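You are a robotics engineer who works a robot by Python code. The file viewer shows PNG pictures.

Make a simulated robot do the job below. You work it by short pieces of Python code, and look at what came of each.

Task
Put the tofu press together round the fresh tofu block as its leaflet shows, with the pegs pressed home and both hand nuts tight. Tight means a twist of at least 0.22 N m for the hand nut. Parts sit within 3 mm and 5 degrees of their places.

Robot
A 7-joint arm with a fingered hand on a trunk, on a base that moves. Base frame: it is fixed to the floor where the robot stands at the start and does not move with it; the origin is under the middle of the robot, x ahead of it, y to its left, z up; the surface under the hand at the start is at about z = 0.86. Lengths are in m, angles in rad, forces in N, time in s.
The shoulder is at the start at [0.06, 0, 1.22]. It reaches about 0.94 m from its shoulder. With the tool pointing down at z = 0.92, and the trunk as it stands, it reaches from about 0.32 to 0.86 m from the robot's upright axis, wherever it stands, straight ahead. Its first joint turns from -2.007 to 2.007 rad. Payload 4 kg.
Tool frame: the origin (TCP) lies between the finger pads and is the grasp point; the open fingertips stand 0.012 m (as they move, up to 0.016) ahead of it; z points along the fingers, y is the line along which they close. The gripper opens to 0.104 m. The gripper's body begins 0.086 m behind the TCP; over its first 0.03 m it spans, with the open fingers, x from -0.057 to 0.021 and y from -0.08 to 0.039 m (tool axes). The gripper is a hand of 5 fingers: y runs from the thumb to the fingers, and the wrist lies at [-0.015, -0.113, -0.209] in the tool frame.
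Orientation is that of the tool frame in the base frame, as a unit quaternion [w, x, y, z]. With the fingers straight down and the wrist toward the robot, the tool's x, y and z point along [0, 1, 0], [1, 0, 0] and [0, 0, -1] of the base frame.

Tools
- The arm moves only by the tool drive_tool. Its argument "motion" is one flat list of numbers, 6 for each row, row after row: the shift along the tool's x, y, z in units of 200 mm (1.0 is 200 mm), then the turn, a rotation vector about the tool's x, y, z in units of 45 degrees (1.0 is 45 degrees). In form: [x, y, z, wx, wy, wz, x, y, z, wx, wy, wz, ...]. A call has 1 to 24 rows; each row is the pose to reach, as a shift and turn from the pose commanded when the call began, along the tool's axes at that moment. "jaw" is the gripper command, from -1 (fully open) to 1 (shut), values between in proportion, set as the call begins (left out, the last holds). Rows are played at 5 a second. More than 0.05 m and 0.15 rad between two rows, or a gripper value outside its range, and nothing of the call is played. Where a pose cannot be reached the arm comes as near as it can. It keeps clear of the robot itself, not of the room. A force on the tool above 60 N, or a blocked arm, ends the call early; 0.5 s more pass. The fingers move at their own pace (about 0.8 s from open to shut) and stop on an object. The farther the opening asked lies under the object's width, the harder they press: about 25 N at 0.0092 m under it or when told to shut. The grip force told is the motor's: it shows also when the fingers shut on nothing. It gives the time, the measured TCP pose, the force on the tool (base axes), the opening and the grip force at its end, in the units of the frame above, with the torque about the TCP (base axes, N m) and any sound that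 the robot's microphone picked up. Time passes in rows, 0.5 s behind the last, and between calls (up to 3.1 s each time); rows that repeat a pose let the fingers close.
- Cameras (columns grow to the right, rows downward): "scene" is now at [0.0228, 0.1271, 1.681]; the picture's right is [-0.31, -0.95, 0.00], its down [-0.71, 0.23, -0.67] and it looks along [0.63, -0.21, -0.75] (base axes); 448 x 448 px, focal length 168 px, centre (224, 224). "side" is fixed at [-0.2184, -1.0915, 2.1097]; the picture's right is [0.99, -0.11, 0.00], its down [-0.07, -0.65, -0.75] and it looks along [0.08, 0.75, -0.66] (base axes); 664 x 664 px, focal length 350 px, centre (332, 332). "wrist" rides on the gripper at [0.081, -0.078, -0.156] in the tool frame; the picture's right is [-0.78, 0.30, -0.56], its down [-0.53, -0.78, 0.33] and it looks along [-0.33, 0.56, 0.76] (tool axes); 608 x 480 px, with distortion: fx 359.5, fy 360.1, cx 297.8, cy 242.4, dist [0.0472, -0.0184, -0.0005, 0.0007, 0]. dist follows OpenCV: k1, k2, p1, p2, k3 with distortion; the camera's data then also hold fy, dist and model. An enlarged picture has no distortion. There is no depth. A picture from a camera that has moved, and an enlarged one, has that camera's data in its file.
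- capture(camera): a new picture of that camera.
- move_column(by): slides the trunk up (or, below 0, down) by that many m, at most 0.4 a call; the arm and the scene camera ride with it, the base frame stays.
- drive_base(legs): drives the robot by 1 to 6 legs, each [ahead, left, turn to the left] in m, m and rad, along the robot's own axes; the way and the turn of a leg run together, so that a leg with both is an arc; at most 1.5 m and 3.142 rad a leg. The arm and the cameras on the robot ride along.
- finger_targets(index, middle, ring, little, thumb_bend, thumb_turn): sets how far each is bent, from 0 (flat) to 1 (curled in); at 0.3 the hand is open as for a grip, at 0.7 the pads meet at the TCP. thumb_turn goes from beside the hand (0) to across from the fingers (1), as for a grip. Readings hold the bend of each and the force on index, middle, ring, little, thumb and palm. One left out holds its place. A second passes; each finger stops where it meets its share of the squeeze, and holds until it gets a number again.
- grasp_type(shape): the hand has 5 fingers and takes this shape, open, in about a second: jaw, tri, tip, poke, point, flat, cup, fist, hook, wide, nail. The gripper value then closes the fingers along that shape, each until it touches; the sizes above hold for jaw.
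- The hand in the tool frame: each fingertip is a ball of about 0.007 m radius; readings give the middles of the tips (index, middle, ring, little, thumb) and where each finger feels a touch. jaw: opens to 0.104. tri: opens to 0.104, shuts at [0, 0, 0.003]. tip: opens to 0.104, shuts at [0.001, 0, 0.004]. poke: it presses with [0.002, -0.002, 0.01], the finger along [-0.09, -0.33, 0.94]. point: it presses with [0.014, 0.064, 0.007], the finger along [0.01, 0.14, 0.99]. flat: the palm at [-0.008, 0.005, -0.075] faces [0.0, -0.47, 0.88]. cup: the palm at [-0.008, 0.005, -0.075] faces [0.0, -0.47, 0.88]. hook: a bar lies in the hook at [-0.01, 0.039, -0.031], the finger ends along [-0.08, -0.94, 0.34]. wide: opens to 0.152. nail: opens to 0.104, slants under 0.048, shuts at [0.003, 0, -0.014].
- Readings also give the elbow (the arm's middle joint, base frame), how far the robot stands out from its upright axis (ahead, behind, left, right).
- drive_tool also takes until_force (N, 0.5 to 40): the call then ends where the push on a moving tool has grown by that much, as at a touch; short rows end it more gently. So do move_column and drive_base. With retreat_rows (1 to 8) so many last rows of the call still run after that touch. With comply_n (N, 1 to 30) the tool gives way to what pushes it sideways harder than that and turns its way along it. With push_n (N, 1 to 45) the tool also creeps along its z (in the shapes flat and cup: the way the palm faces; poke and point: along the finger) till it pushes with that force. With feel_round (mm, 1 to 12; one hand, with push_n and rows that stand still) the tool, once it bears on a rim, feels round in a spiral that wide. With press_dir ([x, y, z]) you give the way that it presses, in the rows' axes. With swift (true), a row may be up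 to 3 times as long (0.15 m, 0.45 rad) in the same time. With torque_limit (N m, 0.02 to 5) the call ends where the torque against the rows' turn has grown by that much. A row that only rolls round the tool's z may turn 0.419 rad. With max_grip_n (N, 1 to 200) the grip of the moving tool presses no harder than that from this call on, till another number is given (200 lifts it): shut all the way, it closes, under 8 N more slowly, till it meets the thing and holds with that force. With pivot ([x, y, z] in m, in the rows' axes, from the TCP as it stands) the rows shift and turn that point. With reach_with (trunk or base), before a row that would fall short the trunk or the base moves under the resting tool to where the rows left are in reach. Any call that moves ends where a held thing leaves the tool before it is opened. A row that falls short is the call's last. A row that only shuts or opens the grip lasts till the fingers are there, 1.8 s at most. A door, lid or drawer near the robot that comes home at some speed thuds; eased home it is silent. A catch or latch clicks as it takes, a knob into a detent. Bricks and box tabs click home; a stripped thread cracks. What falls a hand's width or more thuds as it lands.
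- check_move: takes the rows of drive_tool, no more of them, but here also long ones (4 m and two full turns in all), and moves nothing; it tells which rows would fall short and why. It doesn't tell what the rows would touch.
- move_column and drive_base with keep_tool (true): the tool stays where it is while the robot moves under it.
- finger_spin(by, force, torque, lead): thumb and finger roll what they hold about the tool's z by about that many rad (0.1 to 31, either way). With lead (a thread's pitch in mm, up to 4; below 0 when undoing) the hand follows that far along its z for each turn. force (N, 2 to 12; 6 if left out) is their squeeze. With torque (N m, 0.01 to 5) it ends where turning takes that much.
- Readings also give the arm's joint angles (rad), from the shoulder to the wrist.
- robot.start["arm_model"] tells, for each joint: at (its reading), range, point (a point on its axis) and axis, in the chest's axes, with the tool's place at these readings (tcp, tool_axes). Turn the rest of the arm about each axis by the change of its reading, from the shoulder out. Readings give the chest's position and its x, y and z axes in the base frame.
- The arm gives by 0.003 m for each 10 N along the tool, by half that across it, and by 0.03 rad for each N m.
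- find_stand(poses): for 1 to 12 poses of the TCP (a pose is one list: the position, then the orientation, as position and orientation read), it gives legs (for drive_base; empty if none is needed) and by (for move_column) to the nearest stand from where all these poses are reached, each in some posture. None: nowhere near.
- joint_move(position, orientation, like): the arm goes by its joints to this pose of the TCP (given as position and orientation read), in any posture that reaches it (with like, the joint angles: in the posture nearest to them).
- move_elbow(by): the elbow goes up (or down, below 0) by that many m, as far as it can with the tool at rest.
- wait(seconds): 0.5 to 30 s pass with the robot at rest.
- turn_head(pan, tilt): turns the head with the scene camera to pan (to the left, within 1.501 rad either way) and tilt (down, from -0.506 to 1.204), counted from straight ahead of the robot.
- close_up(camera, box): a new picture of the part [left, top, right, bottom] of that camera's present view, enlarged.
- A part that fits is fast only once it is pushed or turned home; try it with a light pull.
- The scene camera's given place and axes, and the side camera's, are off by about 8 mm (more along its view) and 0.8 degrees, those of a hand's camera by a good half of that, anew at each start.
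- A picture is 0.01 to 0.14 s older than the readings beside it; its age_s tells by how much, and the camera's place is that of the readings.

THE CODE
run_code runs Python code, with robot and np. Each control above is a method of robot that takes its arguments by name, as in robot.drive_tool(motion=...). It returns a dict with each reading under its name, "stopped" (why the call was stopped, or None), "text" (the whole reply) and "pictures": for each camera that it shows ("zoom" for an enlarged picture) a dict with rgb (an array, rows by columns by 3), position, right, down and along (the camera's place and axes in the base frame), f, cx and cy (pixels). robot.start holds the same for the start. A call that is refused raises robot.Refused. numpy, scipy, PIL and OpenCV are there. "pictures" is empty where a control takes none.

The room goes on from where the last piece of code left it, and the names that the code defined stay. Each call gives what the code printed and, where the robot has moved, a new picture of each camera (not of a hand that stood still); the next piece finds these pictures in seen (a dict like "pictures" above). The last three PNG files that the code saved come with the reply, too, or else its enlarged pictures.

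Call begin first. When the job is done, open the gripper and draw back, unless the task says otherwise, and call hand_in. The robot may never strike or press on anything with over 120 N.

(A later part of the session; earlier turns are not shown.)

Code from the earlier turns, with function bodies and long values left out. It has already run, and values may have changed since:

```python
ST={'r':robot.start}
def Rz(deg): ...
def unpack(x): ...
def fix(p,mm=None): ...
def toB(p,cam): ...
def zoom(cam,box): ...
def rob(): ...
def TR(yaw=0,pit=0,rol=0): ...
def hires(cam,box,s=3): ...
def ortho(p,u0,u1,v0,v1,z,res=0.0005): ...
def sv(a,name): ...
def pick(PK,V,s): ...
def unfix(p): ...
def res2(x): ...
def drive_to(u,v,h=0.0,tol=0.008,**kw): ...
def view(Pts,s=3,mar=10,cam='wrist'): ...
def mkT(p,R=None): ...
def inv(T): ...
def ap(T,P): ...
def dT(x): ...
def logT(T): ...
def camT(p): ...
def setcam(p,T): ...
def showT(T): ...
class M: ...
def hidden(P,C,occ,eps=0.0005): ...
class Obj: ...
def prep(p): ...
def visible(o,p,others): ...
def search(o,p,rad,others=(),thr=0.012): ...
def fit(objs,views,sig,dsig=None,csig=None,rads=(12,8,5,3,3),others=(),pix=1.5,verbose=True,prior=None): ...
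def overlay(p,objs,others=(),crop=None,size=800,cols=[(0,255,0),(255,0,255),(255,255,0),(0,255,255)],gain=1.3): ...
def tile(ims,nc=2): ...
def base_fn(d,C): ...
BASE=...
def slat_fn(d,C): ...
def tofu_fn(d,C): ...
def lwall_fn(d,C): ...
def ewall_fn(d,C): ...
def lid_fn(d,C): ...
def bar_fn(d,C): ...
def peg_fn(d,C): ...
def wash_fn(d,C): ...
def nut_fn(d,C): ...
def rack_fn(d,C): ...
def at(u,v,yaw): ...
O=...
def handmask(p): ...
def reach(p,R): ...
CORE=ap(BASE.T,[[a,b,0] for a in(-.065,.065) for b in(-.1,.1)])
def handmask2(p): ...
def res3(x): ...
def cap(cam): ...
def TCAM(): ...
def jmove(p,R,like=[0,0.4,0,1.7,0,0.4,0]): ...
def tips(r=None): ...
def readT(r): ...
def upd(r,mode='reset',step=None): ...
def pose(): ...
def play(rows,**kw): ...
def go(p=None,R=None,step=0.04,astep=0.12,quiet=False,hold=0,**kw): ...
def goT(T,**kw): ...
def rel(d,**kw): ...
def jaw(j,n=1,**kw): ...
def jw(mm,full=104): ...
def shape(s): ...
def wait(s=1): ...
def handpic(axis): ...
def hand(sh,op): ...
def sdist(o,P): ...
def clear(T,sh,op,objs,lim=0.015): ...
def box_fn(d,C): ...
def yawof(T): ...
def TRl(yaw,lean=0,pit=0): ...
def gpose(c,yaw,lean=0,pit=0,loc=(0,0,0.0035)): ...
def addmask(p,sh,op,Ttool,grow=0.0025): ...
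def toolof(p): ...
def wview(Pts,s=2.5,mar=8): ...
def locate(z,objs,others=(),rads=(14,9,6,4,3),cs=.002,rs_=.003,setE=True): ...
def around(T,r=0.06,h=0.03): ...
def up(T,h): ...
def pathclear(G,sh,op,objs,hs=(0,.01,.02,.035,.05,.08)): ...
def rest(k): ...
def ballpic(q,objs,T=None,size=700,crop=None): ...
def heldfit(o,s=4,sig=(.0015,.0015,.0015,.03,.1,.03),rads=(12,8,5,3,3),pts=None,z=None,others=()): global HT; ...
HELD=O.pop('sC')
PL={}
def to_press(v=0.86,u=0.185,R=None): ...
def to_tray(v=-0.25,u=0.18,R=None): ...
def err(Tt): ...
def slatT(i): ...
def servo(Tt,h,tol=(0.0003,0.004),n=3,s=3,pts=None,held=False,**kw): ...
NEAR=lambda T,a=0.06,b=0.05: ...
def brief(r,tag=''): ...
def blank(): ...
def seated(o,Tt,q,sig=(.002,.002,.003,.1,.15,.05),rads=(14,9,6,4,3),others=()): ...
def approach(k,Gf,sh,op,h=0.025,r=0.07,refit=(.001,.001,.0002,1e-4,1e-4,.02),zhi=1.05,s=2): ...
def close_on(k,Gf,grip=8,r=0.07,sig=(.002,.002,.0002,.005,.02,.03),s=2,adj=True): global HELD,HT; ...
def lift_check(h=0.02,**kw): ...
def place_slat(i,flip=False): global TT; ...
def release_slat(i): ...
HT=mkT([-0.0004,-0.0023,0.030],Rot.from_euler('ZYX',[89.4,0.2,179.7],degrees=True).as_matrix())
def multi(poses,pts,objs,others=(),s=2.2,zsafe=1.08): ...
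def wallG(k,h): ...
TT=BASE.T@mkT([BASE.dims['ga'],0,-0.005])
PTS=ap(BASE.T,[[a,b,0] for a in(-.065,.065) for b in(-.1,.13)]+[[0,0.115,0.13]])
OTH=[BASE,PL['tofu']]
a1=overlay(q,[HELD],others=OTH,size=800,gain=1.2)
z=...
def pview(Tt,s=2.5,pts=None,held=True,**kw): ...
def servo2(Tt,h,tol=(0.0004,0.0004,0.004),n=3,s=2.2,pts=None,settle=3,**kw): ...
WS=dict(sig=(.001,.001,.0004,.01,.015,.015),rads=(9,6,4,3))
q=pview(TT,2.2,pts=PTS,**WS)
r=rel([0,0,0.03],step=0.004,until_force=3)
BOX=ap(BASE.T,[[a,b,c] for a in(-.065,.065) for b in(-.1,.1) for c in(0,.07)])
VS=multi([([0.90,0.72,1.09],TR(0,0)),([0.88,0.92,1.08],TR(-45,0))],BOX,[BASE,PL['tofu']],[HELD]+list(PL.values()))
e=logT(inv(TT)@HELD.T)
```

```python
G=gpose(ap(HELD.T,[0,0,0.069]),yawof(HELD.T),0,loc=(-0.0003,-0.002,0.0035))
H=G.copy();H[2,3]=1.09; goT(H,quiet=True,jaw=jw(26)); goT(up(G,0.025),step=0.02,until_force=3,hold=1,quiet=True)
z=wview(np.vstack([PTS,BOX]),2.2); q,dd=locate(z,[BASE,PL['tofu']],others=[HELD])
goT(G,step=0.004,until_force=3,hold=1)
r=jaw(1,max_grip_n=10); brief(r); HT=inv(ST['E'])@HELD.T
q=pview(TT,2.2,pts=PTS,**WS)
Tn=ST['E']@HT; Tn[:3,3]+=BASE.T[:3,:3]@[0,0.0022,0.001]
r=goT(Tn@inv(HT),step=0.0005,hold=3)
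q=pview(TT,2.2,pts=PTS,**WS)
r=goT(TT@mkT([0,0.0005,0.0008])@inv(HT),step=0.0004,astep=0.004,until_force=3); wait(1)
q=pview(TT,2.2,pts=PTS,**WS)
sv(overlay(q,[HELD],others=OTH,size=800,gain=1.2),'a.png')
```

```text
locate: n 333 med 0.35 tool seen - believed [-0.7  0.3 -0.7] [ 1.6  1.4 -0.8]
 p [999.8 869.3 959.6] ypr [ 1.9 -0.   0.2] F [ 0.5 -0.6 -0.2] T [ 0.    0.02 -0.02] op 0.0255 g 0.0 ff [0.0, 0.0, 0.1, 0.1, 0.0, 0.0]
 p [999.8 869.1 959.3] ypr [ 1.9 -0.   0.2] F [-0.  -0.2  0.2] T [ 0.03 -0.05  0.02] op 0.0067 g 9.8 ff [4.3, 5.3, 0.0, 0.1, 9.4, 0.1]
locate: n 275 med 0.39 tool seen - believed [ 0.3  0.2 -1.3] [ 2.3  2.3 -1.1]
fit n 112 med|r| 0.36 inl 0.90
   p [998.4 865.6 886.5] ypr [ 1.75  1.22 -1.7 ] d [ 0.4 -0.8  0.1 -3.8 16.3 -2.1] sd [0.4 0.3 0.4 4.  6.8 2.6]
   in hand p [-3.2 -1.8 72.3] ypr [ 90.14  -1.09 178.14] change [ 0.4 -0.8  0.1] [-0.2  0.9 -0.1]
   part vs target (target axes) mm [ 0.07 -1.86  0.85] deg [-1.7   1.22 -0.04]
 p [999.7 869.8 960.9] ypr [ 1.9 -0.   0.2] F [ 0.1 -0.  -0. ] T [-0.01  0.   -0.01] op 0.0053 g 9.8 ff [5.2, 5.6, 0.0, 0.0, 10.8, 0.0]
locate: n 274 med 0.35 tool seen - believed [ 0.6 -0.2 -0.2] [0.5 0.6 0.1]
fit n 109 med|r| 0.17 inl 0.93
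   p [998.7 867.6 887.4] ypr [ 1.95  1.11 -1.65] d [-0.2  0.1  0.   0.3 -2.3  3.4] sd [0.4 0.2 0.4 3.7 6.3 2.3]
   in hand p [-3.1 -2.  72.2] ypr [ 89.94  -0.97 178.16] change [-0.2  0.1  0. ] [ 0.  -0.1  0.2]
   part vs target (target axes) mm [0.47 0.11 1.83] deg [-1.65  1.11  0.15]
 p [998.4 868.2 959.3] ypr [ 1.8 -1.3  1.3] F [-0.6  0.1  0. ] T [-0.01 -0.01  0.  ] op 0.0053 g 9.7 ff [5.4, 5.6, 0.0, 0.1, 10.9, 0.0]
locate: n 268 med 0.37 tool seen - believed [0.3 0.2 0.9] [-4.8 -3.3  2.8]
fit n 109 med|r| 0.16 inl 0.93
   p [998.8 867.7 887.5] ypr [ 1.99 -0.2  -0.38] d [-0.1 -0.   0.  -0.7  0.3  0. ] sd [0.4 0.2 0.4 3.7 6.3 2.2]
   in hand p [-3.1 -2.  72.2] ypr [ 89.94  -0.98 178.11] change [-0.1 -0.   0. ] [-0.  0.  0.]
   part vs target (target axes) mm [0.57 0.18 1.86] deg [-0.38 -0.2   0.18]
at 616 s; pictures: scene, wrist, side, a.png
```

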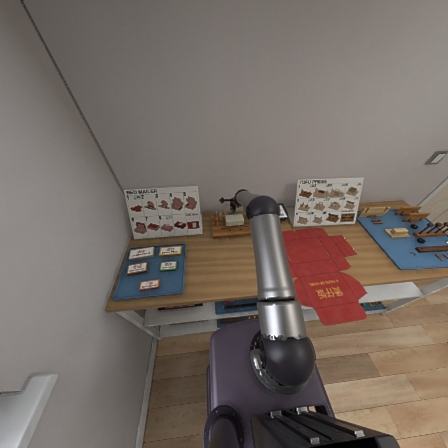

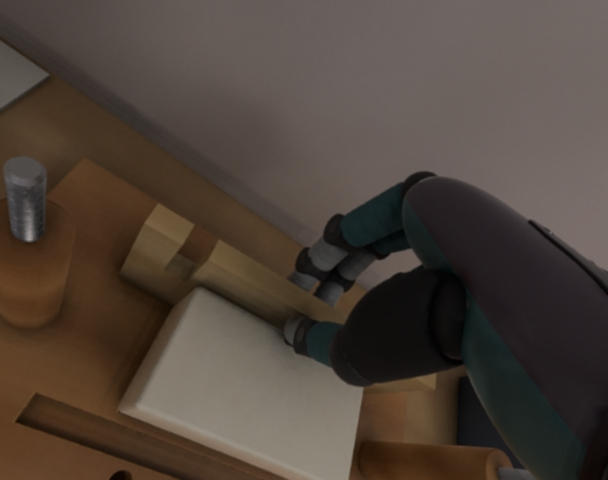

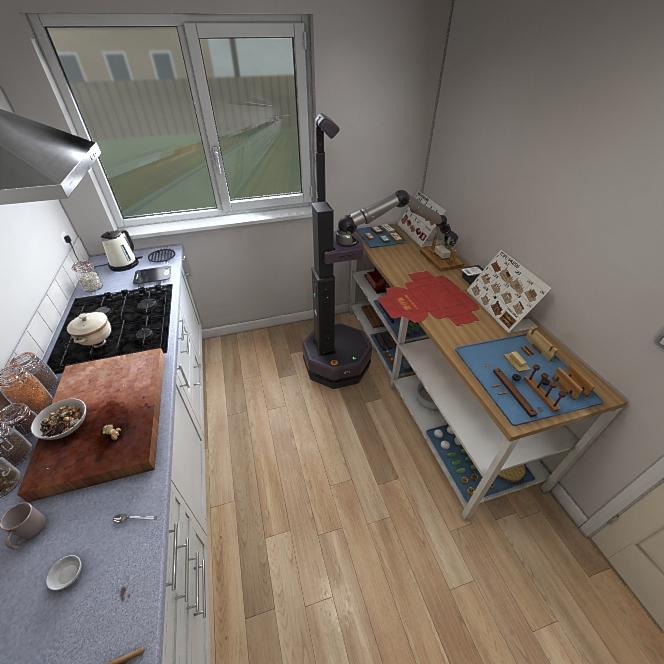

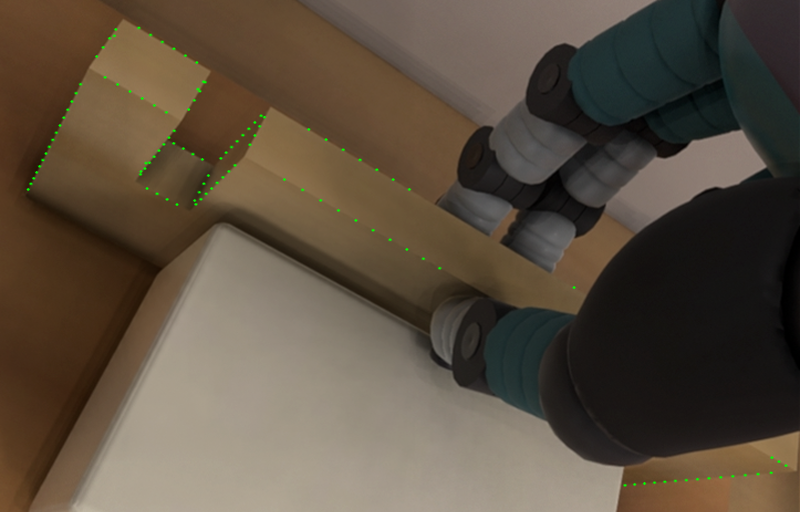

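```python
r=rel([0,0,-0.0035],step=0.0004,until_force=2.5); wait(0.5); print(r['touch'])
r=jaw(jw(22)); r=rel([0,0,0.03],step=0.004,until_force=3,quiet=True); rel([0,0,0.08],quiet=True)
HELD.T=TT.copy()
VS=multi([([0.90,0.76,1.09],TR(0,0)),([0.88,0.92,1.08],TR(-45,0))],BOX,[BASE,PL['tofu']],[HELD]+list(PL.values()))
fit(HELD,VS,(.002,.002,.002,.02,.05,.02),others=OTH); e=logT(inv(TT)@HELD.T); print((e[:3]*1000).round(1),np.degrees(e[3:]).round(2))
sv(overlay(VS[0],HELD,others=OTH,size=600,gain=1.2),'a.png')
```

```text
p [997.7 868.6 957.8] ypr [ 1.8 -1.2  1.4] F [-0.4 -0.4  0.6] T [ 0.01  0.01 -0.05] op 0.0059 g 9.4 ff [5.0, 5.4, 0.0, 0.0, 12.2, 0.1]
    >> stopped in row 9: the force on the tool changed by as much as was asked
[[0.0094, 0.0061, 0.0048], [-0.009, 0.0067, 0.0039], None, None, [0.0003, -0.0072, 0.0051]]
locate: n 384 med 0.20 tool seen - believed [ 0.9 -0.7  0.6] [ 0.7 -0.9 -1. ]
locate: n 467 med 0.25 tool seen - believed [-0.4 -0.6  0.5] [ 0.6 -1.2  1.7]
fit n 383 med|r| 0.28 inl 0.97
   p [998.3 867.1 884.9] ypr [2.15 0.04 0.13] d [ 0.  -0.3 -0.7  2.4  0.7  5.9] sd [0.5 0.2 0.3 3.7 7.5 2.1]
[ 0.  -0.3 -0.7] [0.13 0.04 0.34]
at 628 s; pictures: scene, wrist, side, a.png
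```

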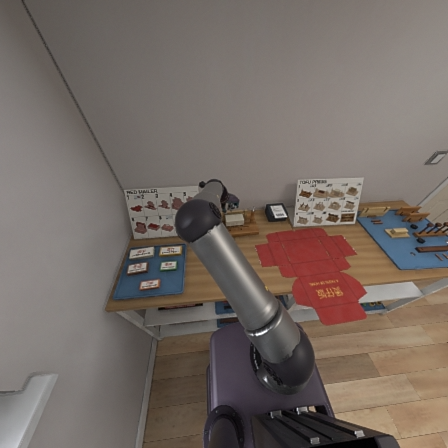

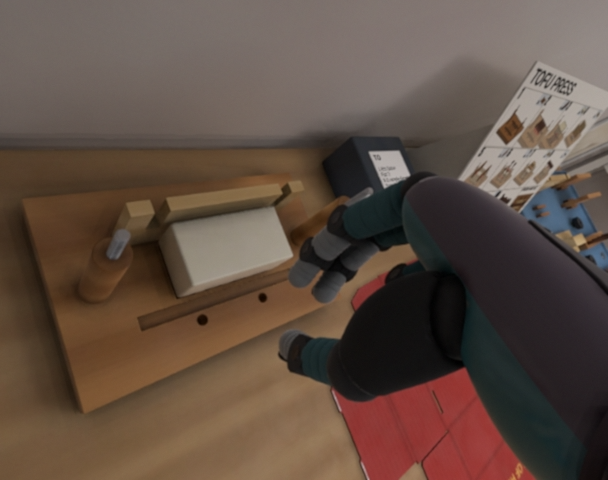

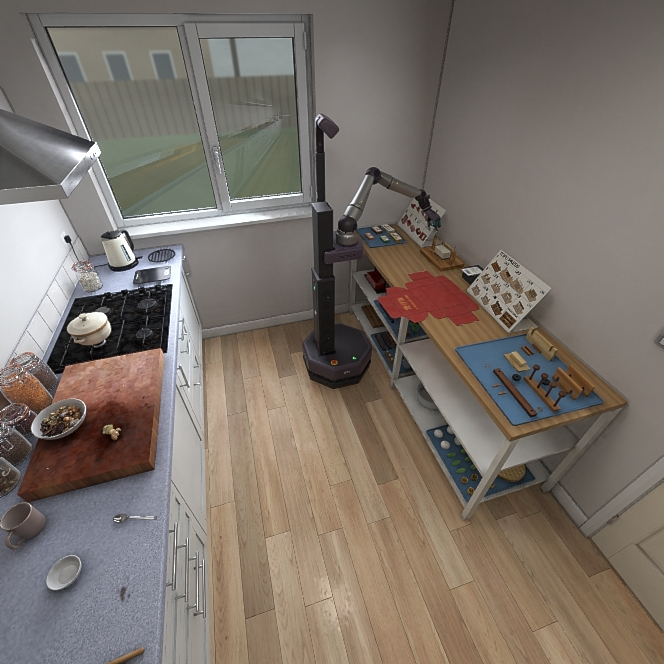

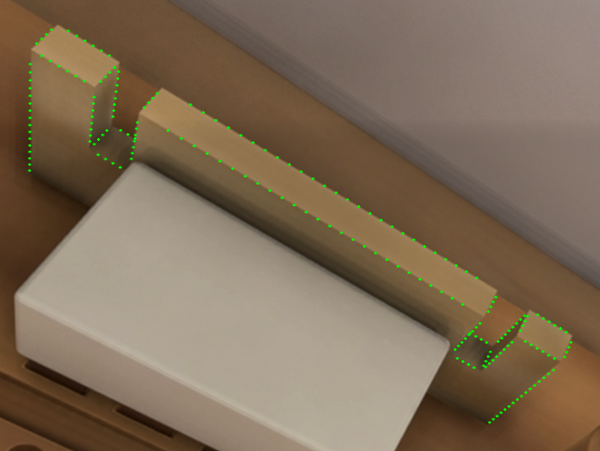

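```python
PL['wB']=HELD
to_tray(-0.11,0.185)
Gf=wallG('w2',0.0692)
q=approach('w2',Gf,'tri',28,h=0.03,r=0.11)
q=close_on('w2',Gf,grip=12,r=0.11,sig=(.002,.001,.0002,.003,.03,.02))
r=rel([0,0,0.025],step=0.002,until_force=5,hold=2); wait(2)
z=heldfit(HELD,s=2.2,sig=(.001,.001,.001,.02,.03,.02))
to_press(u=0.185)
TT=BASE.T@mkT([-BASE.dims['ga'],0,-0.0057]); G=TT@inv(HT)
print(pathclear(G,'tri',24,{'B':BASE,**PL}))
H=G.copy();H[2,3]=1.10; assert reach(H[:3,3],H[:3,:3]) and reach(G[:3,3],G[:3,:3])
goT(H,quiet=True); r=goT(up(G,0.075),step=0.02,until_force=3,hold=1); wait(3)
OTH=[BASE]+list(PL.values())
q=pview(TT,2.2,pts=PTS,sig=(.002,.002,.0005,.01,.03,.03),rads=(16,10,6,4,3))
r=goT(up(TT,0.02)@inv(HT),step=0.004,until_force=3,hold=1); wait(3)
q=pview(TT,2.2,pts=PTS,**WS)
sv(overlay(q,[BASE,HELD,PL['tofu'],PL['wB']],others=PL.values(),size=800,gain=1.2),'a.png')
```

```text
robot (array([ 0.1529, -0.0969,  1.2142]), np.float64(-0.328570036043768))
robot (array([ 0.1867, -0.1081,  1.2132]), np.float64(-0.03184903334657463))
clear {}
 p [960.9 -98.4 968. ] ypr [-2.  -0.1  0.1] F [-0.4 -0.1 -0.3] T [-0.02 -0.02  0.03] op 0.0256 g 0.0 ff [0.0, 0.0, 0.1, 0.0, 0.1, 0.0]
locate: n 138 med 0.16 tool seen - believed [-0.1 -0.  -0.4] [ 0.3 -0.4 -0.9]
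fit n 138 med|r| 0.13 inl 0.94
   p [962.1 -98.4 864.9] ypr [-1.84  0.   -0.  ] d [0.  0.  0.  0.  0.  0.8] sd [0.2 0.1 0.2 0.1 0.1 2.6]
J [-0.028, 1.094, -0.061, 1.073, 0.073, 0.325, -0.007] elbow [0.5631, 0.0013, 1.3755]
 p [964.4 -97.5 937.1] ypr [-2.  0.  0.] F [0.  0.8 0.4] T [ 0.    0.02 -0.02] op 0.0256 g 0.1 ff [0.1, 0.1, 0.0, 0.0, 0.0, 0.0]
locate: n 133 med 0.14 tool seen - believed [2.3 1.4 0.4] [ 0.2 -1.  -0.1]
 p [960.8 -99.2 937.4] ypr [-2.  -0.1  0.1] F [-0.1 -0.2  0. ] T [-0.02 -0.03  0.  ] op 0.0075 g 12.2 ff [5.3, 5.8, 0.1, 0.1, 10.7, 0.0]
   touch [[0.0074, 0.0063, 0.0038], [-0.009, 0.006, 0.0044], None, None, [0.0002, -0.0056, 0.0029]]
Traceback (most recent call last):
  File "code54", line 6, in <module>
    q=close_on('w2',Gf,grip=12,r=0.11,sig=(.002,.001,.0002,.003,.03,.02))
  File "code36", line 19, in close_on
    z=wview(around(O[k].T,r),s); q,dd=locate(z,[o for a,o in O.items() if a!=k],others=[O[k]]+list(FIX.values()))
                                      ~~~~~~^^^^^^^^^^^^^^^^^^^^^^^^^^^^^^^^^^^^^^^^^^^^^^^^^^^^^^^^^^^^^^^^^^^^^
  File "code29", line 18, in locate
    rr=np.concatenate([((proj(q,o.geo(q['position'])[0][m_[0]])-m_[1])*m_[2]).sum(1) for o in objs for m_ in [search(o,q,3,list(objs)+list(others))] if len(m_[0])])
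ValueError: need at least one array to concatenate
at 648 s; pictures: scene, wrist, side, 965_zoom.png, 966_zoom.png, 967_zoom.png
```

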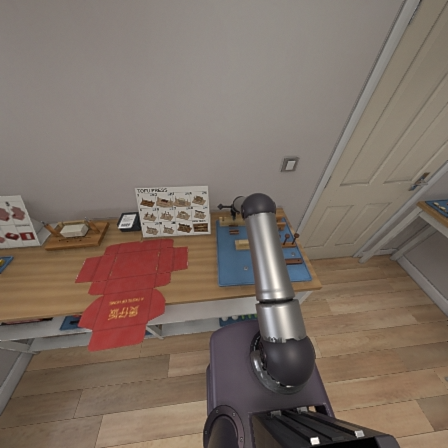

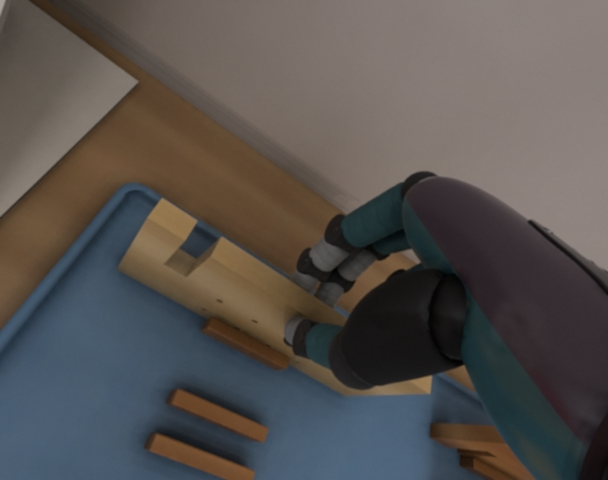

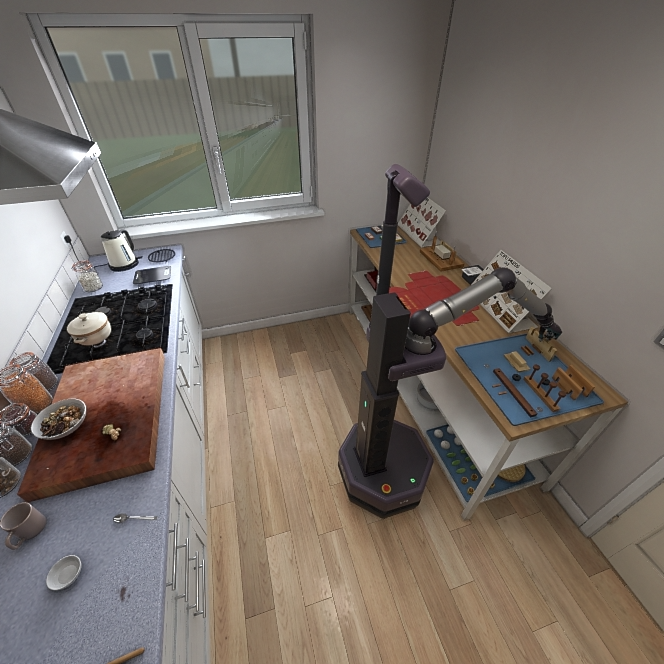

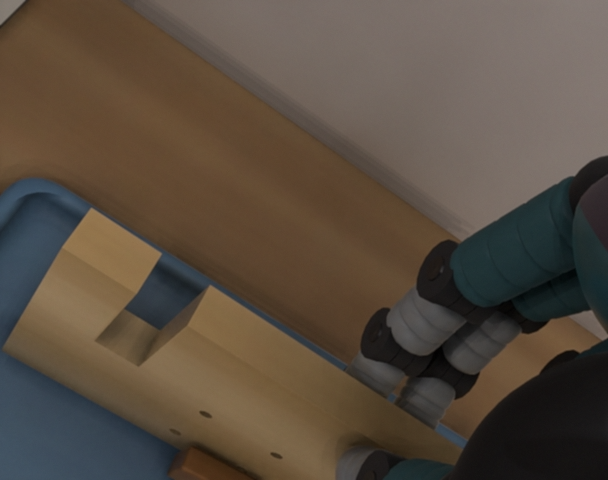

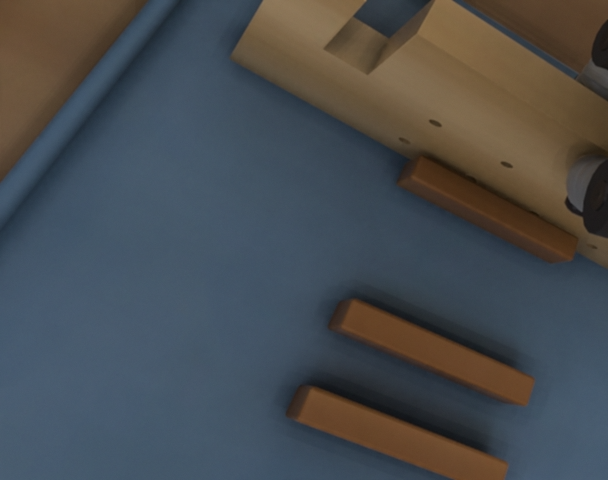

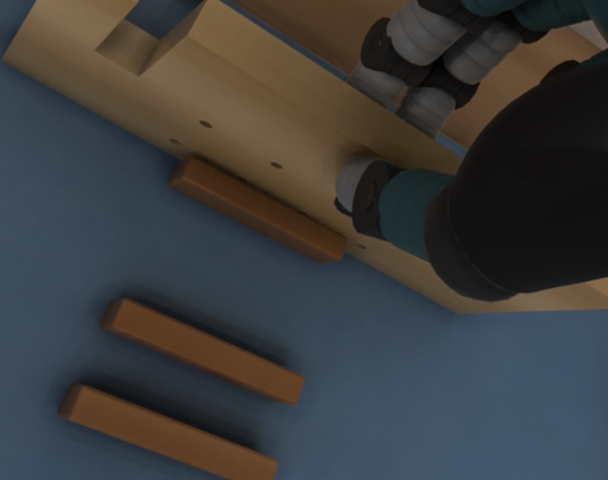

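```python
_locate=locate
def locate(z,objs,others=(),**kw):
    n=sum(visible(o,z,list(objs)+list(others))[3].sum() for o in objs)
    if n<25: print('locate: nothing in view'); return z,np.zeros(3)
    return _locate(z,objs,others,**kw)
HT=inv(ST['E'])@O['w2'].T; HELD=O.pop('w2')
z=heldfit(HELD,s=2.2,sig=(.002,.001,.0004,.005,.03,.02))
r=rel([0,0,0.025],step=0.002,until_force=5,hold=2); wait(2)
z=heldfit(HELD,s=2.2,sig=(.001,.001,.001,.02,.03,.02))
to_press(u=0.185)
TT=BASE.T@mkT([-BASE.dims['ga'],0,-0.0057]); G=TT@inv(HT)
print(pathclear(G,'tri',24,{'B':BASE,**PL}))
H=G.copy();H[2,3]=1.10; assert reach(H[:3,3],H[:3,:3]) and reach(G[:3,3],G[:3,:3])
goT(H,quiet=True); r=goT(up(G,0.075),step=0.02,until_force=3,hold=1); wait(3)
OTH=[BASE]+list(PL.values())
q=pview(TT,2.2,pts=PTS,sig=(.002,.002,.0005,.01,.03,.03),rads=(16,10,6,4,3))
r=goT(up(TT,0.02)@inv(HT),step=0.004,until_force=3,hold=1); wait(3)
q=pview(TT,2.2,pts=PTS,**WS)
sv(overlay(q,[BASE,HELD,PL['tofu'],PL['wB']],others=PL.values(),size=800,gain=1.2),'a.png')
```

```text
fit n 155 med|r| 0.34 inl 0.88
   p [962.  -98.8 865. ] ypr [-3.07 -0.06  0.05] d [ -0.1  -0.3   0.2   0.9  -0.9 -21.1] sd [0.2 0.2 0.3 3.  3.4 1.9]
   in hand p [-0.5 -0.9 72.5] ypr [  91.2     0.05 -179.96] change [-0.1 -0.3  0.2] [ 0.  -0.1 -1.2]
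 p [962.  -99.7 963.6] ypr [-2.  -0.1  0.1] F [-0.1  0.4 -1. ] T [-0.01 -0.03  0.  ] op 0.0067 g 11.7 ff [5.5, 5.5, 0.0, 0.1, 11.1, 0.0]
fit n 166 med|r| 0.25 inl 0.97
   p [959.9 -97.4 890.4] ypr [-1.16  1.35  1.15] d [-2.   1.4  0.2 18.6 24.9 33.4] sd [0.2 0.2 0.5 3.4 3.2 2. ]
   in hand p [ 1.  -2.9 72.3] ypr [  89.27   -1.36 -178.87] change [-2.   1.4  0.2] [1.1 1.4 1.9]
robot (array([0.1531, 0.8733, 1.2135]), np.float64(0.21874834881006322))
robot (array([0.1848, 0.8594, 1.2134]), np.float64(0.014285778898447177))
[0.021, 0.269, -0.017, 2.058, 0.066, 0.171, -0.072] [0.1822, 0.902, 1.5485]
{'tofu': (2.4, [8, 19, 4], 0)}
 p [ 921.3  866.1 1035. ] ypr [ 1.1 -1.5 -1.3] F [ 0.3  0.6 -0.1] T [-0.02  0.02  0.  ] op 0.0066 g 12.4 ff [5.7, 5.7, 0.0, 0.0, 11.4, 0.0]
locate: n 503 med 0.16 tool seen - believed [-0.1 -0.3  0.3] [-2.2 -0.3  0.5]
fit n 156 med|r| 0.28 inl 0.94
   p [920.  864.5 961.3] ypr [ 0.37 -0.27 -0.56] d [ -0.   -0.2   0.2  -5.9  -2.5 -26.7] sd [0.2 0.2 0.4 3.4 3.4 2. ]
   in hand p [ 0.8 -2.9 72.1] ypr [  90.8    -1.24 -179.24] change [-0.  -0.2  0.2] [-0.3 -0.1 -1.5]
   part vs target (target axes) mm [ 0.64 -0.48 76.44] deg [-0.57 -0.26 -1.44]
 p [920.9 865.6 977. ] ypr [ 2.2 -1.3 -0.9] F [ 0.2 -0.2 -1.7] T [-0.02  0.02 -0.01] op 0.0062 g 11.6 ff [6.1, 5.3, 0.1, 0.0, 11.4, 0.1]
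locate: n 398 med 0.37 tool seen - believed [ 0.1 -0.6 -0.6] [-0.9 -1.2 -3.9]
fit n 160 med|r| 0.20 inl 0.94
   p [919.2 863.8 904.3] ypr [ 1.83  0.33 -0.19] d [-0.5 -0.4  0.  -1.9  7.4  5.9] sd [0.2 0.2 0.3 3.3 3.  1.9]
   in hand p [ 0.4 -3.4 72.1] ypr [  90.46   -1.66 -179.34] change [-0.5 -0.4  0. ] [-0.1  0.4  0.3]
   part vs target (target axes) mm [-0.18 -1.12 19.36] deg [-0.19  0.33  0.02]
at 678 s; pictures: scene, wrist, side, a.png
```

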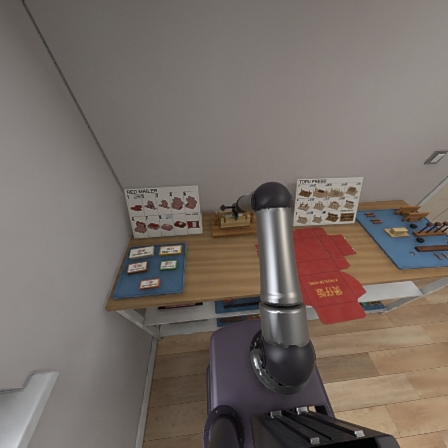

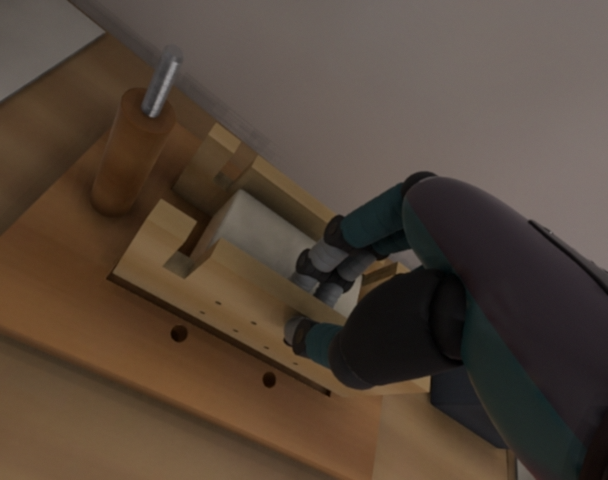

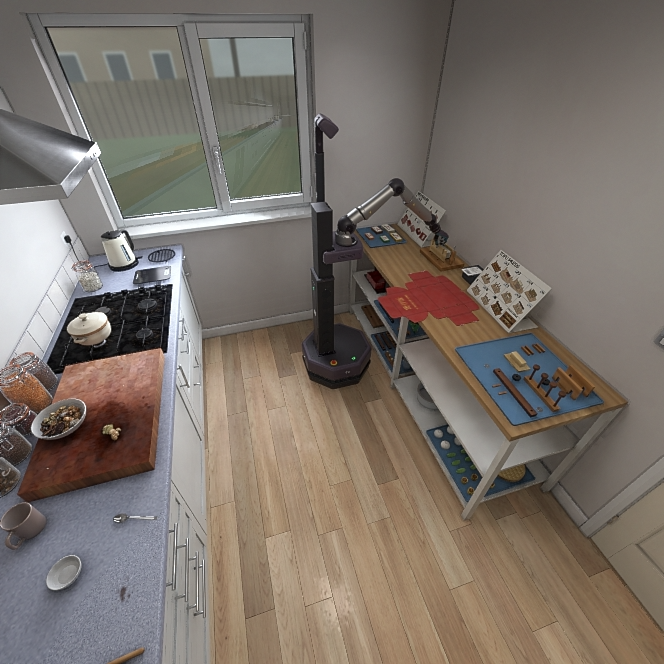

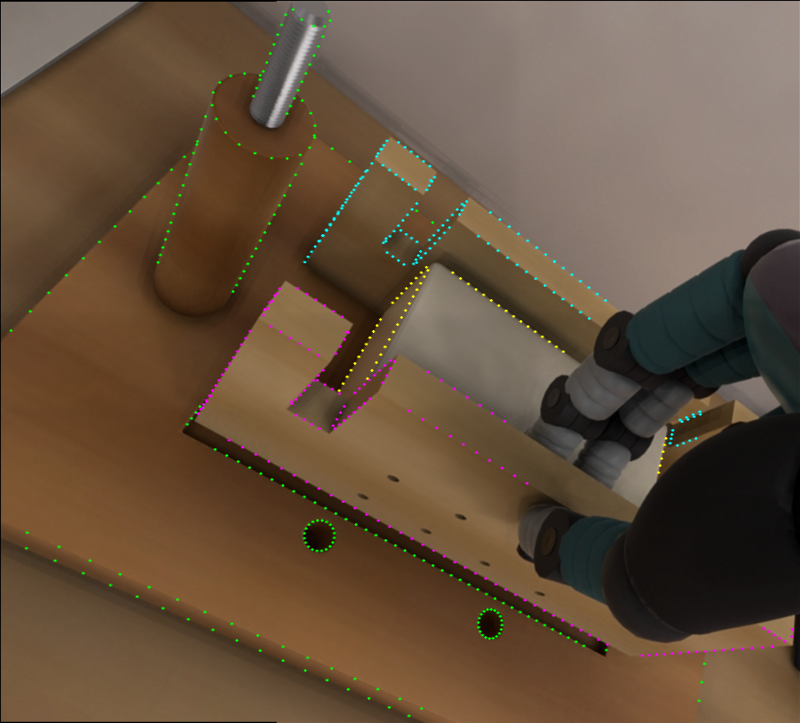

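```python
q=servo2(TT,0.0075,pts=PTS,settle=2,**WS)
r=goT(up(TT,-0.0005)@inv(HT),step=0.0005,until_force=2.0); wait(1); print(r['touch'])
q=pview(TT,2.2,pts=PTS,sig=(.001,.001,.0004,.025,.015,.015),rads=(12,8,5,3))
sv(overlay(q,[HELD],others=OTH,size=800,gain=1.2),'a.png')
```

```text
locate: n 380 med 0.40 tool seen - believed [-0.8  0.4  0.2] [ 3.2  2.2 -1.2]
fit n 165 med|r| 0.37 inl 0.79
   p [918.8 865.9 892.6] ypr [ 3.1  -0.61  0.66] d [  0.5   0.3   0.    8.1 -13.2  24. ] sd [0.3 0.2 0.3 2.9 3.9 2.3]
   in hand p [ 0.6 -2.9 72.1] ypr [  89.1    -0.88 -178.84] change [0.5 0.3 0. ] [ 0.5 -0.8  1.4]
   part vs target (target axes) mm [-0.54  1.    7.72] deg [ 0.67 -0.6   1.29]
locate: n 386 med 0.53 tool seen - believed [-0.3 -0.6 -0.1] [1.6 1.7 2. ]
fit n 164 med|r| 0.21 inl 0.99
   p [919.  864.7 892.3] ypr [ 2.23 -0.05 -0.06] d [ 0.2  0.3 -0.  -2.9 -2.7  4.9] sd [0.2 0.2 0.3 3.  3.  1.9]
   in hand p [ 0.9 -2.7 72.1] ypr [  88.82   -0.72 -179.01] change [ 0.2  0.3 -0. ] [-0.2 -0.2  0.3]
   part vs target (target axes) mm [-0.41 -0.24  7.41] deg [-0.06 -0.05  0.42]
locate: n 387 med 0.40 tool seen - believed [ 0.6  0.3 -0.2] [-0.1  0.2 -0. ]
fit n 171 med|r| 0.25 inl 0.92
   p [920.  864.9 892.2] ypr [ 0.69 -0.   -0.06] d [  0.   -0.3   0.1  -0.8  -0.3 -19.5] sd [0.2 0.2 0.3 3.2 3.  2. ]
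   in hand p [ 0.6 -2.7 72. ] ypr [  89.94   -0.72 -179.07] change [ 0.  -0.3  0.1] [-0.  -0.  -1.1]
   part vs target (target axes) mm [ 0.65 -0.05  7.25] deg [-0.06 -0.   -1.12]
 p [921.2 866.1 960.7] ypr [ 1.2 -0.6 -1.1] F [ 0. -2.  1.] T [ 0.01 -0.02 -0.01] op 0.0057 g 12.4 ff [7.0, 4.7, 0.0, 0.0, 11.5, 0.0]
    >> stopped in row 13: the force on the tool changed by as much as was asked
[[0.0084, 0.0049, 0.0045], [-0.0092, 0.0052, 0.0036], None, None, [-0.0002, -0.0069, 0.0035]]
locate: n 361 med 0.56 tool seen - believed [-0.6  0.2 -0.3] [0.1 0.6 2.4]
fit n 128 med|r| 0.20 inl 0.98
   p [919.4 865.5 888.6] ypr [ 1.65 -0.22  0.5 ] d [ 0.5  0.5  0.  12.6 -6.5  1. ] sd [0.4 0.2 0.3 3.2 6.7 2.2]
   in hand p [ 1.1 -2.2 72. ] ypr [  89.89   -0.35 -178.35] change [0.5 0.5 0. ] [ 0.7 -0.4  0.1]
   part vs target (target axes) mm [0.03 0.51 3.72] deg [ 0.5  -0.22 -0.16]
at 691 s; pictures: scene, wrist, side, a.png
```

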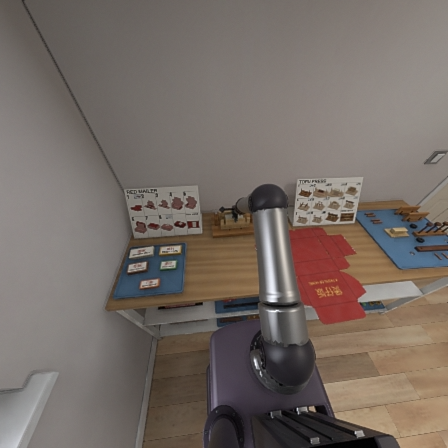

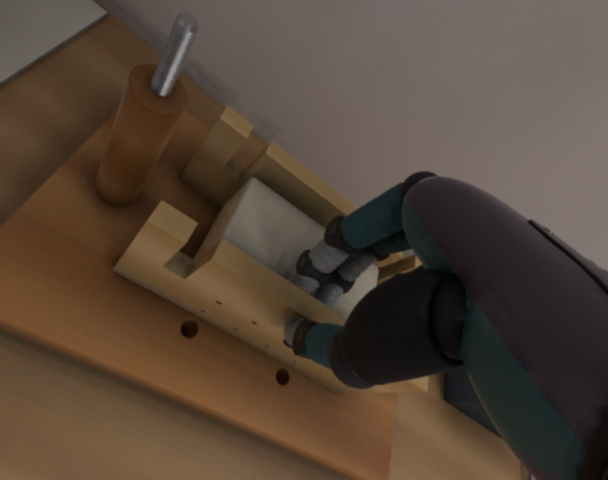

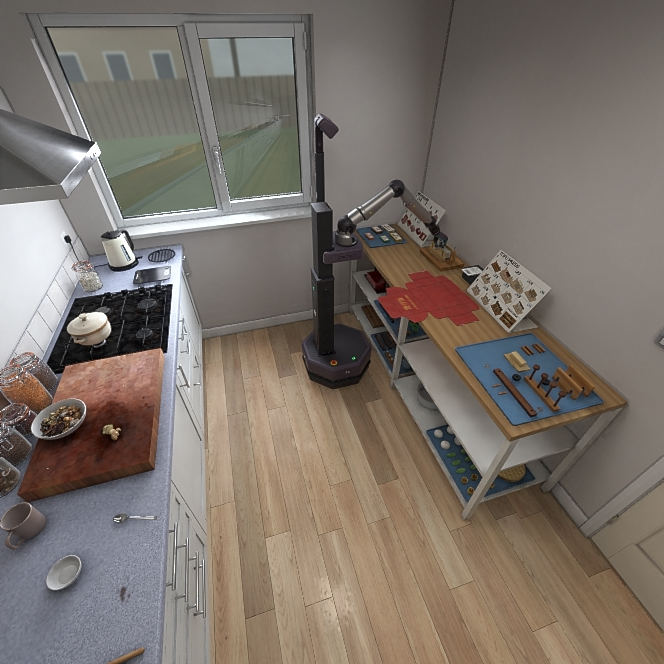

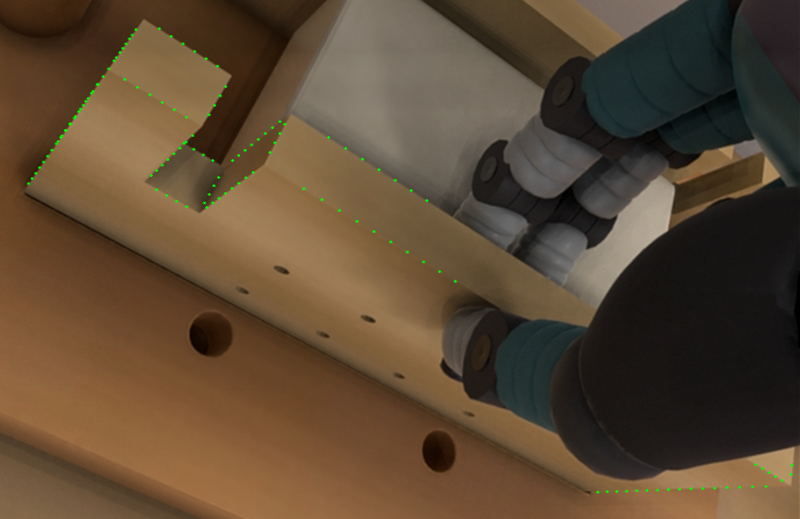

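```python
r=rel([0,-0.0012,0.0005],step=0.0004,hold=2)
r=rel([0,0,-0.005],step=0.0004,until_force=2.5); wait(0.5); print(r['touch'])
q=pview(TT,2.2,pts=PTS,sig=(.001,.001,.0004,.025,.015,.015),rads=(12,8,5,3))
sv(overlay(q,[HELD],others=OTH,size=700,gain=1.2),'a.png')
```

```text
p [920.  865.5 960.4] ypr [ 1.7 -0.6 -1.1] F [ 0.2 -0.6 -0.3] T [ 0.01 -0.    0.01] op 0.0057 g 12.0 ff [7.0, 4.6, 0.1, 0.0, 11.3, 0.0]
 p [920.6 864.4 955.8] ypr [ 1.6 -0.6 -1.1] F [-0.1  0.5  1.3] T [-0.03  0.02  0.02] op 0.0068 g 12.2 ff [8.3, 5.4, 0.0, 0.1, 12.3, 0.1]
[[0.0095, 0.0057, 0.0043], [-0.0091, 0.0057, 0.0038], None, None, [0.0002, -0.0067, 0.0033]]
locate: n 352 med 0.52 tool seen - believed [ 0.2  0.3 -0.2] [ 0.3 -0.1  1. ]
fit n 127 med|r| 0.23 inl 0.97
   p [919.6 864.8 883.9] ypr [ 1.97 -0.09  0.18] d [-0.   0.2  0.1 -6.1  2.6  4.2] sd [0.4 0.2 0.4 3.7 6.4 2.3]
   in hand p [ 1.2 -2.2 71.9] ypr [  89.65   -0.49 -178.69] change [-0.   0.2  0.1] [-0.3  0.1  0.2]
   part vs target (target axes) mm [ 0.21 -0.17 -0.96] deg [ 0.18 -0.09  0.16]
at 696 s; pictures: scene, wrist, side, a.png
```

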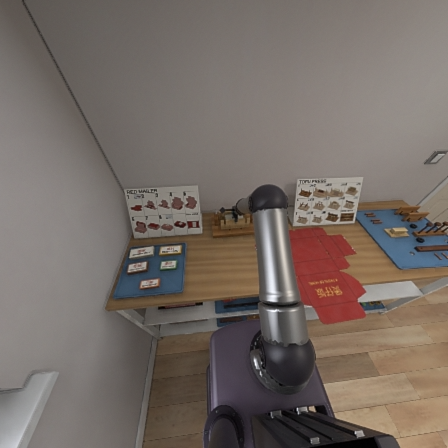

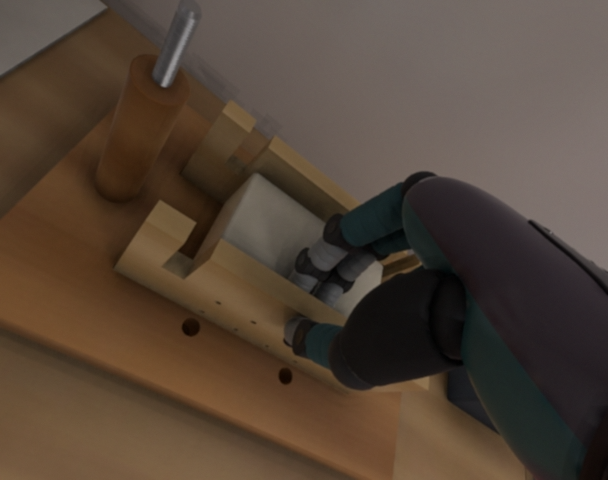

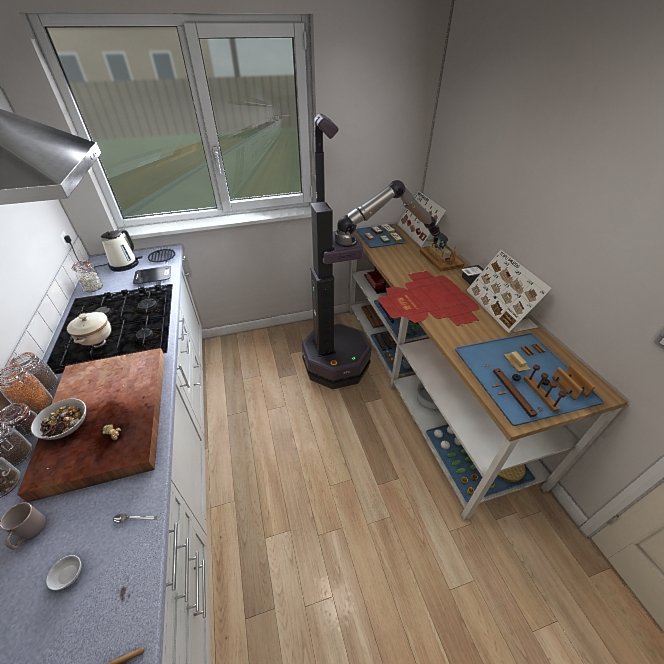

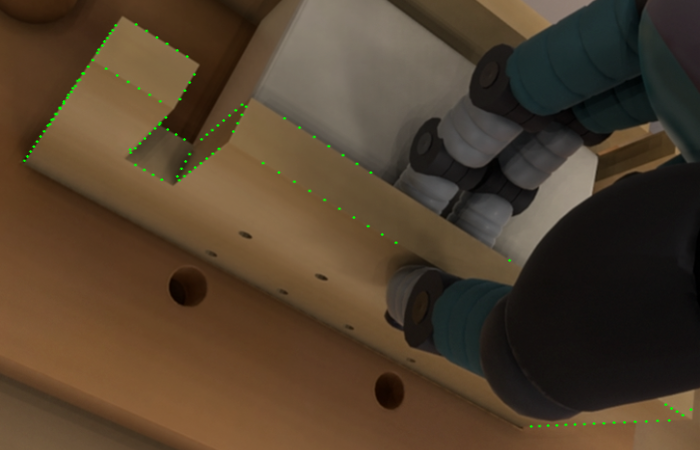

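```python
rel([0,0,0.0007],quiet=True)
r=jaw(jw(22)); r=rel([0,0,0.03],step=0.004,until_force=3,quiet=True); rel([0,0,0.08],quiet=True)
HELD.T=TT.copy(); PL['wF']=HELD
VS=multi([([0.88,0.74,1.09],TR(0,0)),([0.88,0.92,1.08],TR(-45,0)),([0.86,0.82,1.09],TR(0,-5))],BOX,[BASE],list(PL.values()),s=2.5)
def lwall_fn(d,C):
    m=M();L=d['wl']/2;H=d['wh'];a=d['wn']-d['wnw']/2;b=d['wn']+d['wnw']/2;z=H-d['wnd'];t=d['wt']/2;f=d['wf'];y=H-d['wfh']
    m.prism_x([(-L,0),(L,0),(L,H),(b+f,H),(b,y),(b,z),(a,z),(a,y),(a-f,H),(-a+f,H),(-a,y),(-a,z),(-b,z),(-b,y),(-b-f,H),(-L,H)],t,[36,16,6,3,6,4,6,3,26,3,6,4,6,3,6,16],4)
    m.occ+=[('box',np.array([0,0,z/2]),np.array([t,L,z/2])),('box',np.array([0,0,H/2]),np.array([t,a-f,H/2]))]+[('box',np.array([0,g*(L+b+f)/2,H/2]),np.array([t,(L-b-f)/2,H/2])) for g in(-1,1)]
    return m.out()
for k in('wB','wF'): PL[k].fn=lwall_fn; PL[k].dims.update(wf=.001,wfh=.01,wnw=.013)
fit([PL['wB'],PL['wF']],VS,(.001,.001,.001,.01,.02,.01),dict(wf=.001,wfh=.003,wnw=.001,wn=.0005,wl=.0005,wt=.0003,wnd=.001),rads=(6,4,3,3),others=[BASE,PL['tofu']])
fit(PL['tofu'],VS,(.001,.001,.0005,.003,.003,.01),rads=(6,4,3),others=[BASE,PL['wB'],PL['wF']])
for k in('wB','wF','tofu'): print(k,showT(inv(BASE.T)@PL[k].T))
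sv(overlay(VS[2],[PL['wB'],PL['wF'],PL['tofu']],others=[BASE],size=800,gain=1.2),'a.png')
POSTS=Obj(lambda d,C:(0,0,base_fn(d,C)[2][:4]),BASE.dims,BASE.T)
for side in(1,-1):
    Te=BASE.T@mkT([0,side*0.0657,0],Rz(90))
    for yaw in(90,-90):
        for lean in(-30,-20,-10,0,10,20,30):
            G=gpose(ap(Te,[0,0,0.062]),1.8+yaw,lean)
            S,_=hand('tri',22); wr=ap(G,[-0.015,-0.113,-0.209])
            print(side,yaw,lean,{k:float(v[0]) for k,v in clear(G,'tri',22,{'post':POSTS,**{k:PL[k] for k in('wB','wF','tofu')}},0.02).items()},'wrist u',round(wr[0],3))
```

```text
locate: n 166 med 0.57 tool seen - believed [ 0.6 -0.  -0.5] [ 0.2 -0.9 -0.9]
locate: n 221 med 0.20 tool seen - believed [-0.8 -0.7  0. ] [-0.9  0.1  0.3]
locate: n 211 med 0.38 tool seen - believed [-1.   0.9 -1.1] [ 1.7  1.5 -1.5]
fit n 751 med|r| 0.38 inl 0.86
   p [998.3 867.2 884.2] ypr [ 2.32 -0.83  0.41] d [ -0.    0.1  -0.7   4.9 -15.1   3.1] sd [0.6 0.3 0.5 5.2 8.4 3.8]
   p [919.5 864.8 884.6] ypr [ 1.91 -0.11 -0.02] d [ 0.2 -0.2 -0.3 -0.3 -1.9  1.8] sd [0.3 0.2 0.3 3.3 4.6 1.6]
   {'wf': -0.02, 'wfh': 9.78, 'wnw': 12.72, 'wn': 65.55, 'wl': 180.46, 'wt': 12.21, 'wnd': 34.89}
fit n 138 med|r| 0.16 inl 0.96
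   p [957.2 865.4 902.3] ypr [ 1.75  0.2  -0.09] d [-1.5 -0.4  0.   0.3 -0.7  0.8] sd [0.2 0.1 0.3 2.8 3.  4.8]
wB p [39.5 -0.3 -6.4] ypr [ 0.51 -0.83  0.41]
wF p [-39.3  -0.2  -6. ] ypr [ 0.1  -0.11 -0.02]
tofu p [-1.7 -0.7 11.7] ypr [-0.06  0.2  -0.09]
1 90 -30 {'post': -3.6, 'wB': 3.6, 'wF': 18.3, 'tofu': 2.1} wrist u 1.079
1 90 -20 {'post': -5.1, 'wB': 10.8, 'wF': 17.8, 'tofu': 2.1} wrist u 1.047
1 90 -10 {'post': -4.8, 'wB': 14.2, 'wF': 17.5, 'tofu': 2.1} wrist u 1.012
1 90 0 {'post': -8.5, 'wB': 14.6, 'wF': 17.0, 'tofu': 2.1} wrist u 0.975
1 90 10 {'post': -9.7, 'wB': 14.7, 'wF': 15.0, 'tofu': 2.1} wrist u 0.938
1 90 20 {'post': -10.3, 'wB': 15.0, 'wF': 12.3, 'tofu': 2.1} wrist u 0.902
1 90 30 {'post': -8.7, 'wB': 15.5, 'wF': 9.0, 'tofu': 2.1} wrist u 0.867
1 -90 -30 {'post': 2.1, 'wB': 16.7, 'wF': 2.9, 'tofu': -3.3} wrist u 0.834
1 -90 -20 {'post': -0.7, 'wB': 16.2, 'wF': 10.0, 'tofu': -1.9} wrist u 0.866
1 -90 -10 {'post': -2.6, 'wB': 16.0, 'wF': 14.3, 'tofu': -0.4} wrist u 0.902
1 -90 0 {'post': -2.9, 'wB': 15.0, 'wF': 16.4, 'tofu': 1.1} wrist u 0.938
1 -90 10 {'post': -1.5, 'wB': 12.9, 'wF': 16.5, 'tofu': -0.2} wrist u 0.975
1 -90 20 {'post': 1.1, 'wB': 9.9, 'wF': 16.8, 'tofu': -1.5} wrist u 1.012
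1 -90 30 {'post': 3.1, 'wB': 6.1, 'wF': 17.4, 'tofu': -2.8} wrist u 1.046
-1 90 -30 {'post': 2.1, 'wB': 3.6, 'wF': 18.1, 'tofu': -3.4} wrist u 1.084
-1 90 -20 {'post': -0.7, 'wB': 10.7, 'wF': 17.6, 'tofu': -2.0} wrist u 1.051
-1 90 -10 {'post': -2.6, 'wB': 13.6, 'wF': 17.3, 'tofu': -0.5} wrist u 1.016
-1 90 0 {'post': -2.9, 'wB': 15.7, 'wF': 16.2, 'tofu': 1.0} wrist u 0.979
-1 90 10 {'post': -1.5, 'wB': 15.8, 'wF': 14.1, 'tofu': -0.4} wrist u 0.942
-1 90 20 {'post': 1.1, 'wB': 16.1, 'wF': 11.0, 'tofu': -1.8} wrist u 0.906
-1 90 30 {'post': 3.1, 'wB': 16.7, 'wF': 7.2, 'tofu': -3.0} wrist u 0.871
-1 -90 -30 {'post': -3.6, 'wB': 17.9, 'wF': 3.8, 'tofu': 1.9} wrist u 0.838
-1 -90 -20 {'post': -5.1, 'wB': 17.4, 'wF': 10.7, 'tofu': 1.9} wrist u 0.871
-1 -90 -10 {'post': -4.8, 'wB': 17.2, 'wF': 15.4, 'tofu': 2.0} wrist u 0.906
-1 -90 0 {'post': -8.5, 'wB': 16.6, 'wF': 16.2, 'tofu': 2.0} wrist u 0.942
-1 -90 10 {'post': -9.7, 'wB': 14.5, 'wF': 16.2, 'tofu': 2.0} wrist u 0.979
-1 -90 20 {'post': -10.3, 'wB': 12.0, 'wF': 16.5, 'tofu': 1.9} wrist u 1.016
-1 -90 30 {'post': -8.7, 'wB': 8.8, 'wF': 17.1, 'tofu': 1.9} wrist u 1.051
at 708 s; pictures: scene, wrist, side, a.png
```

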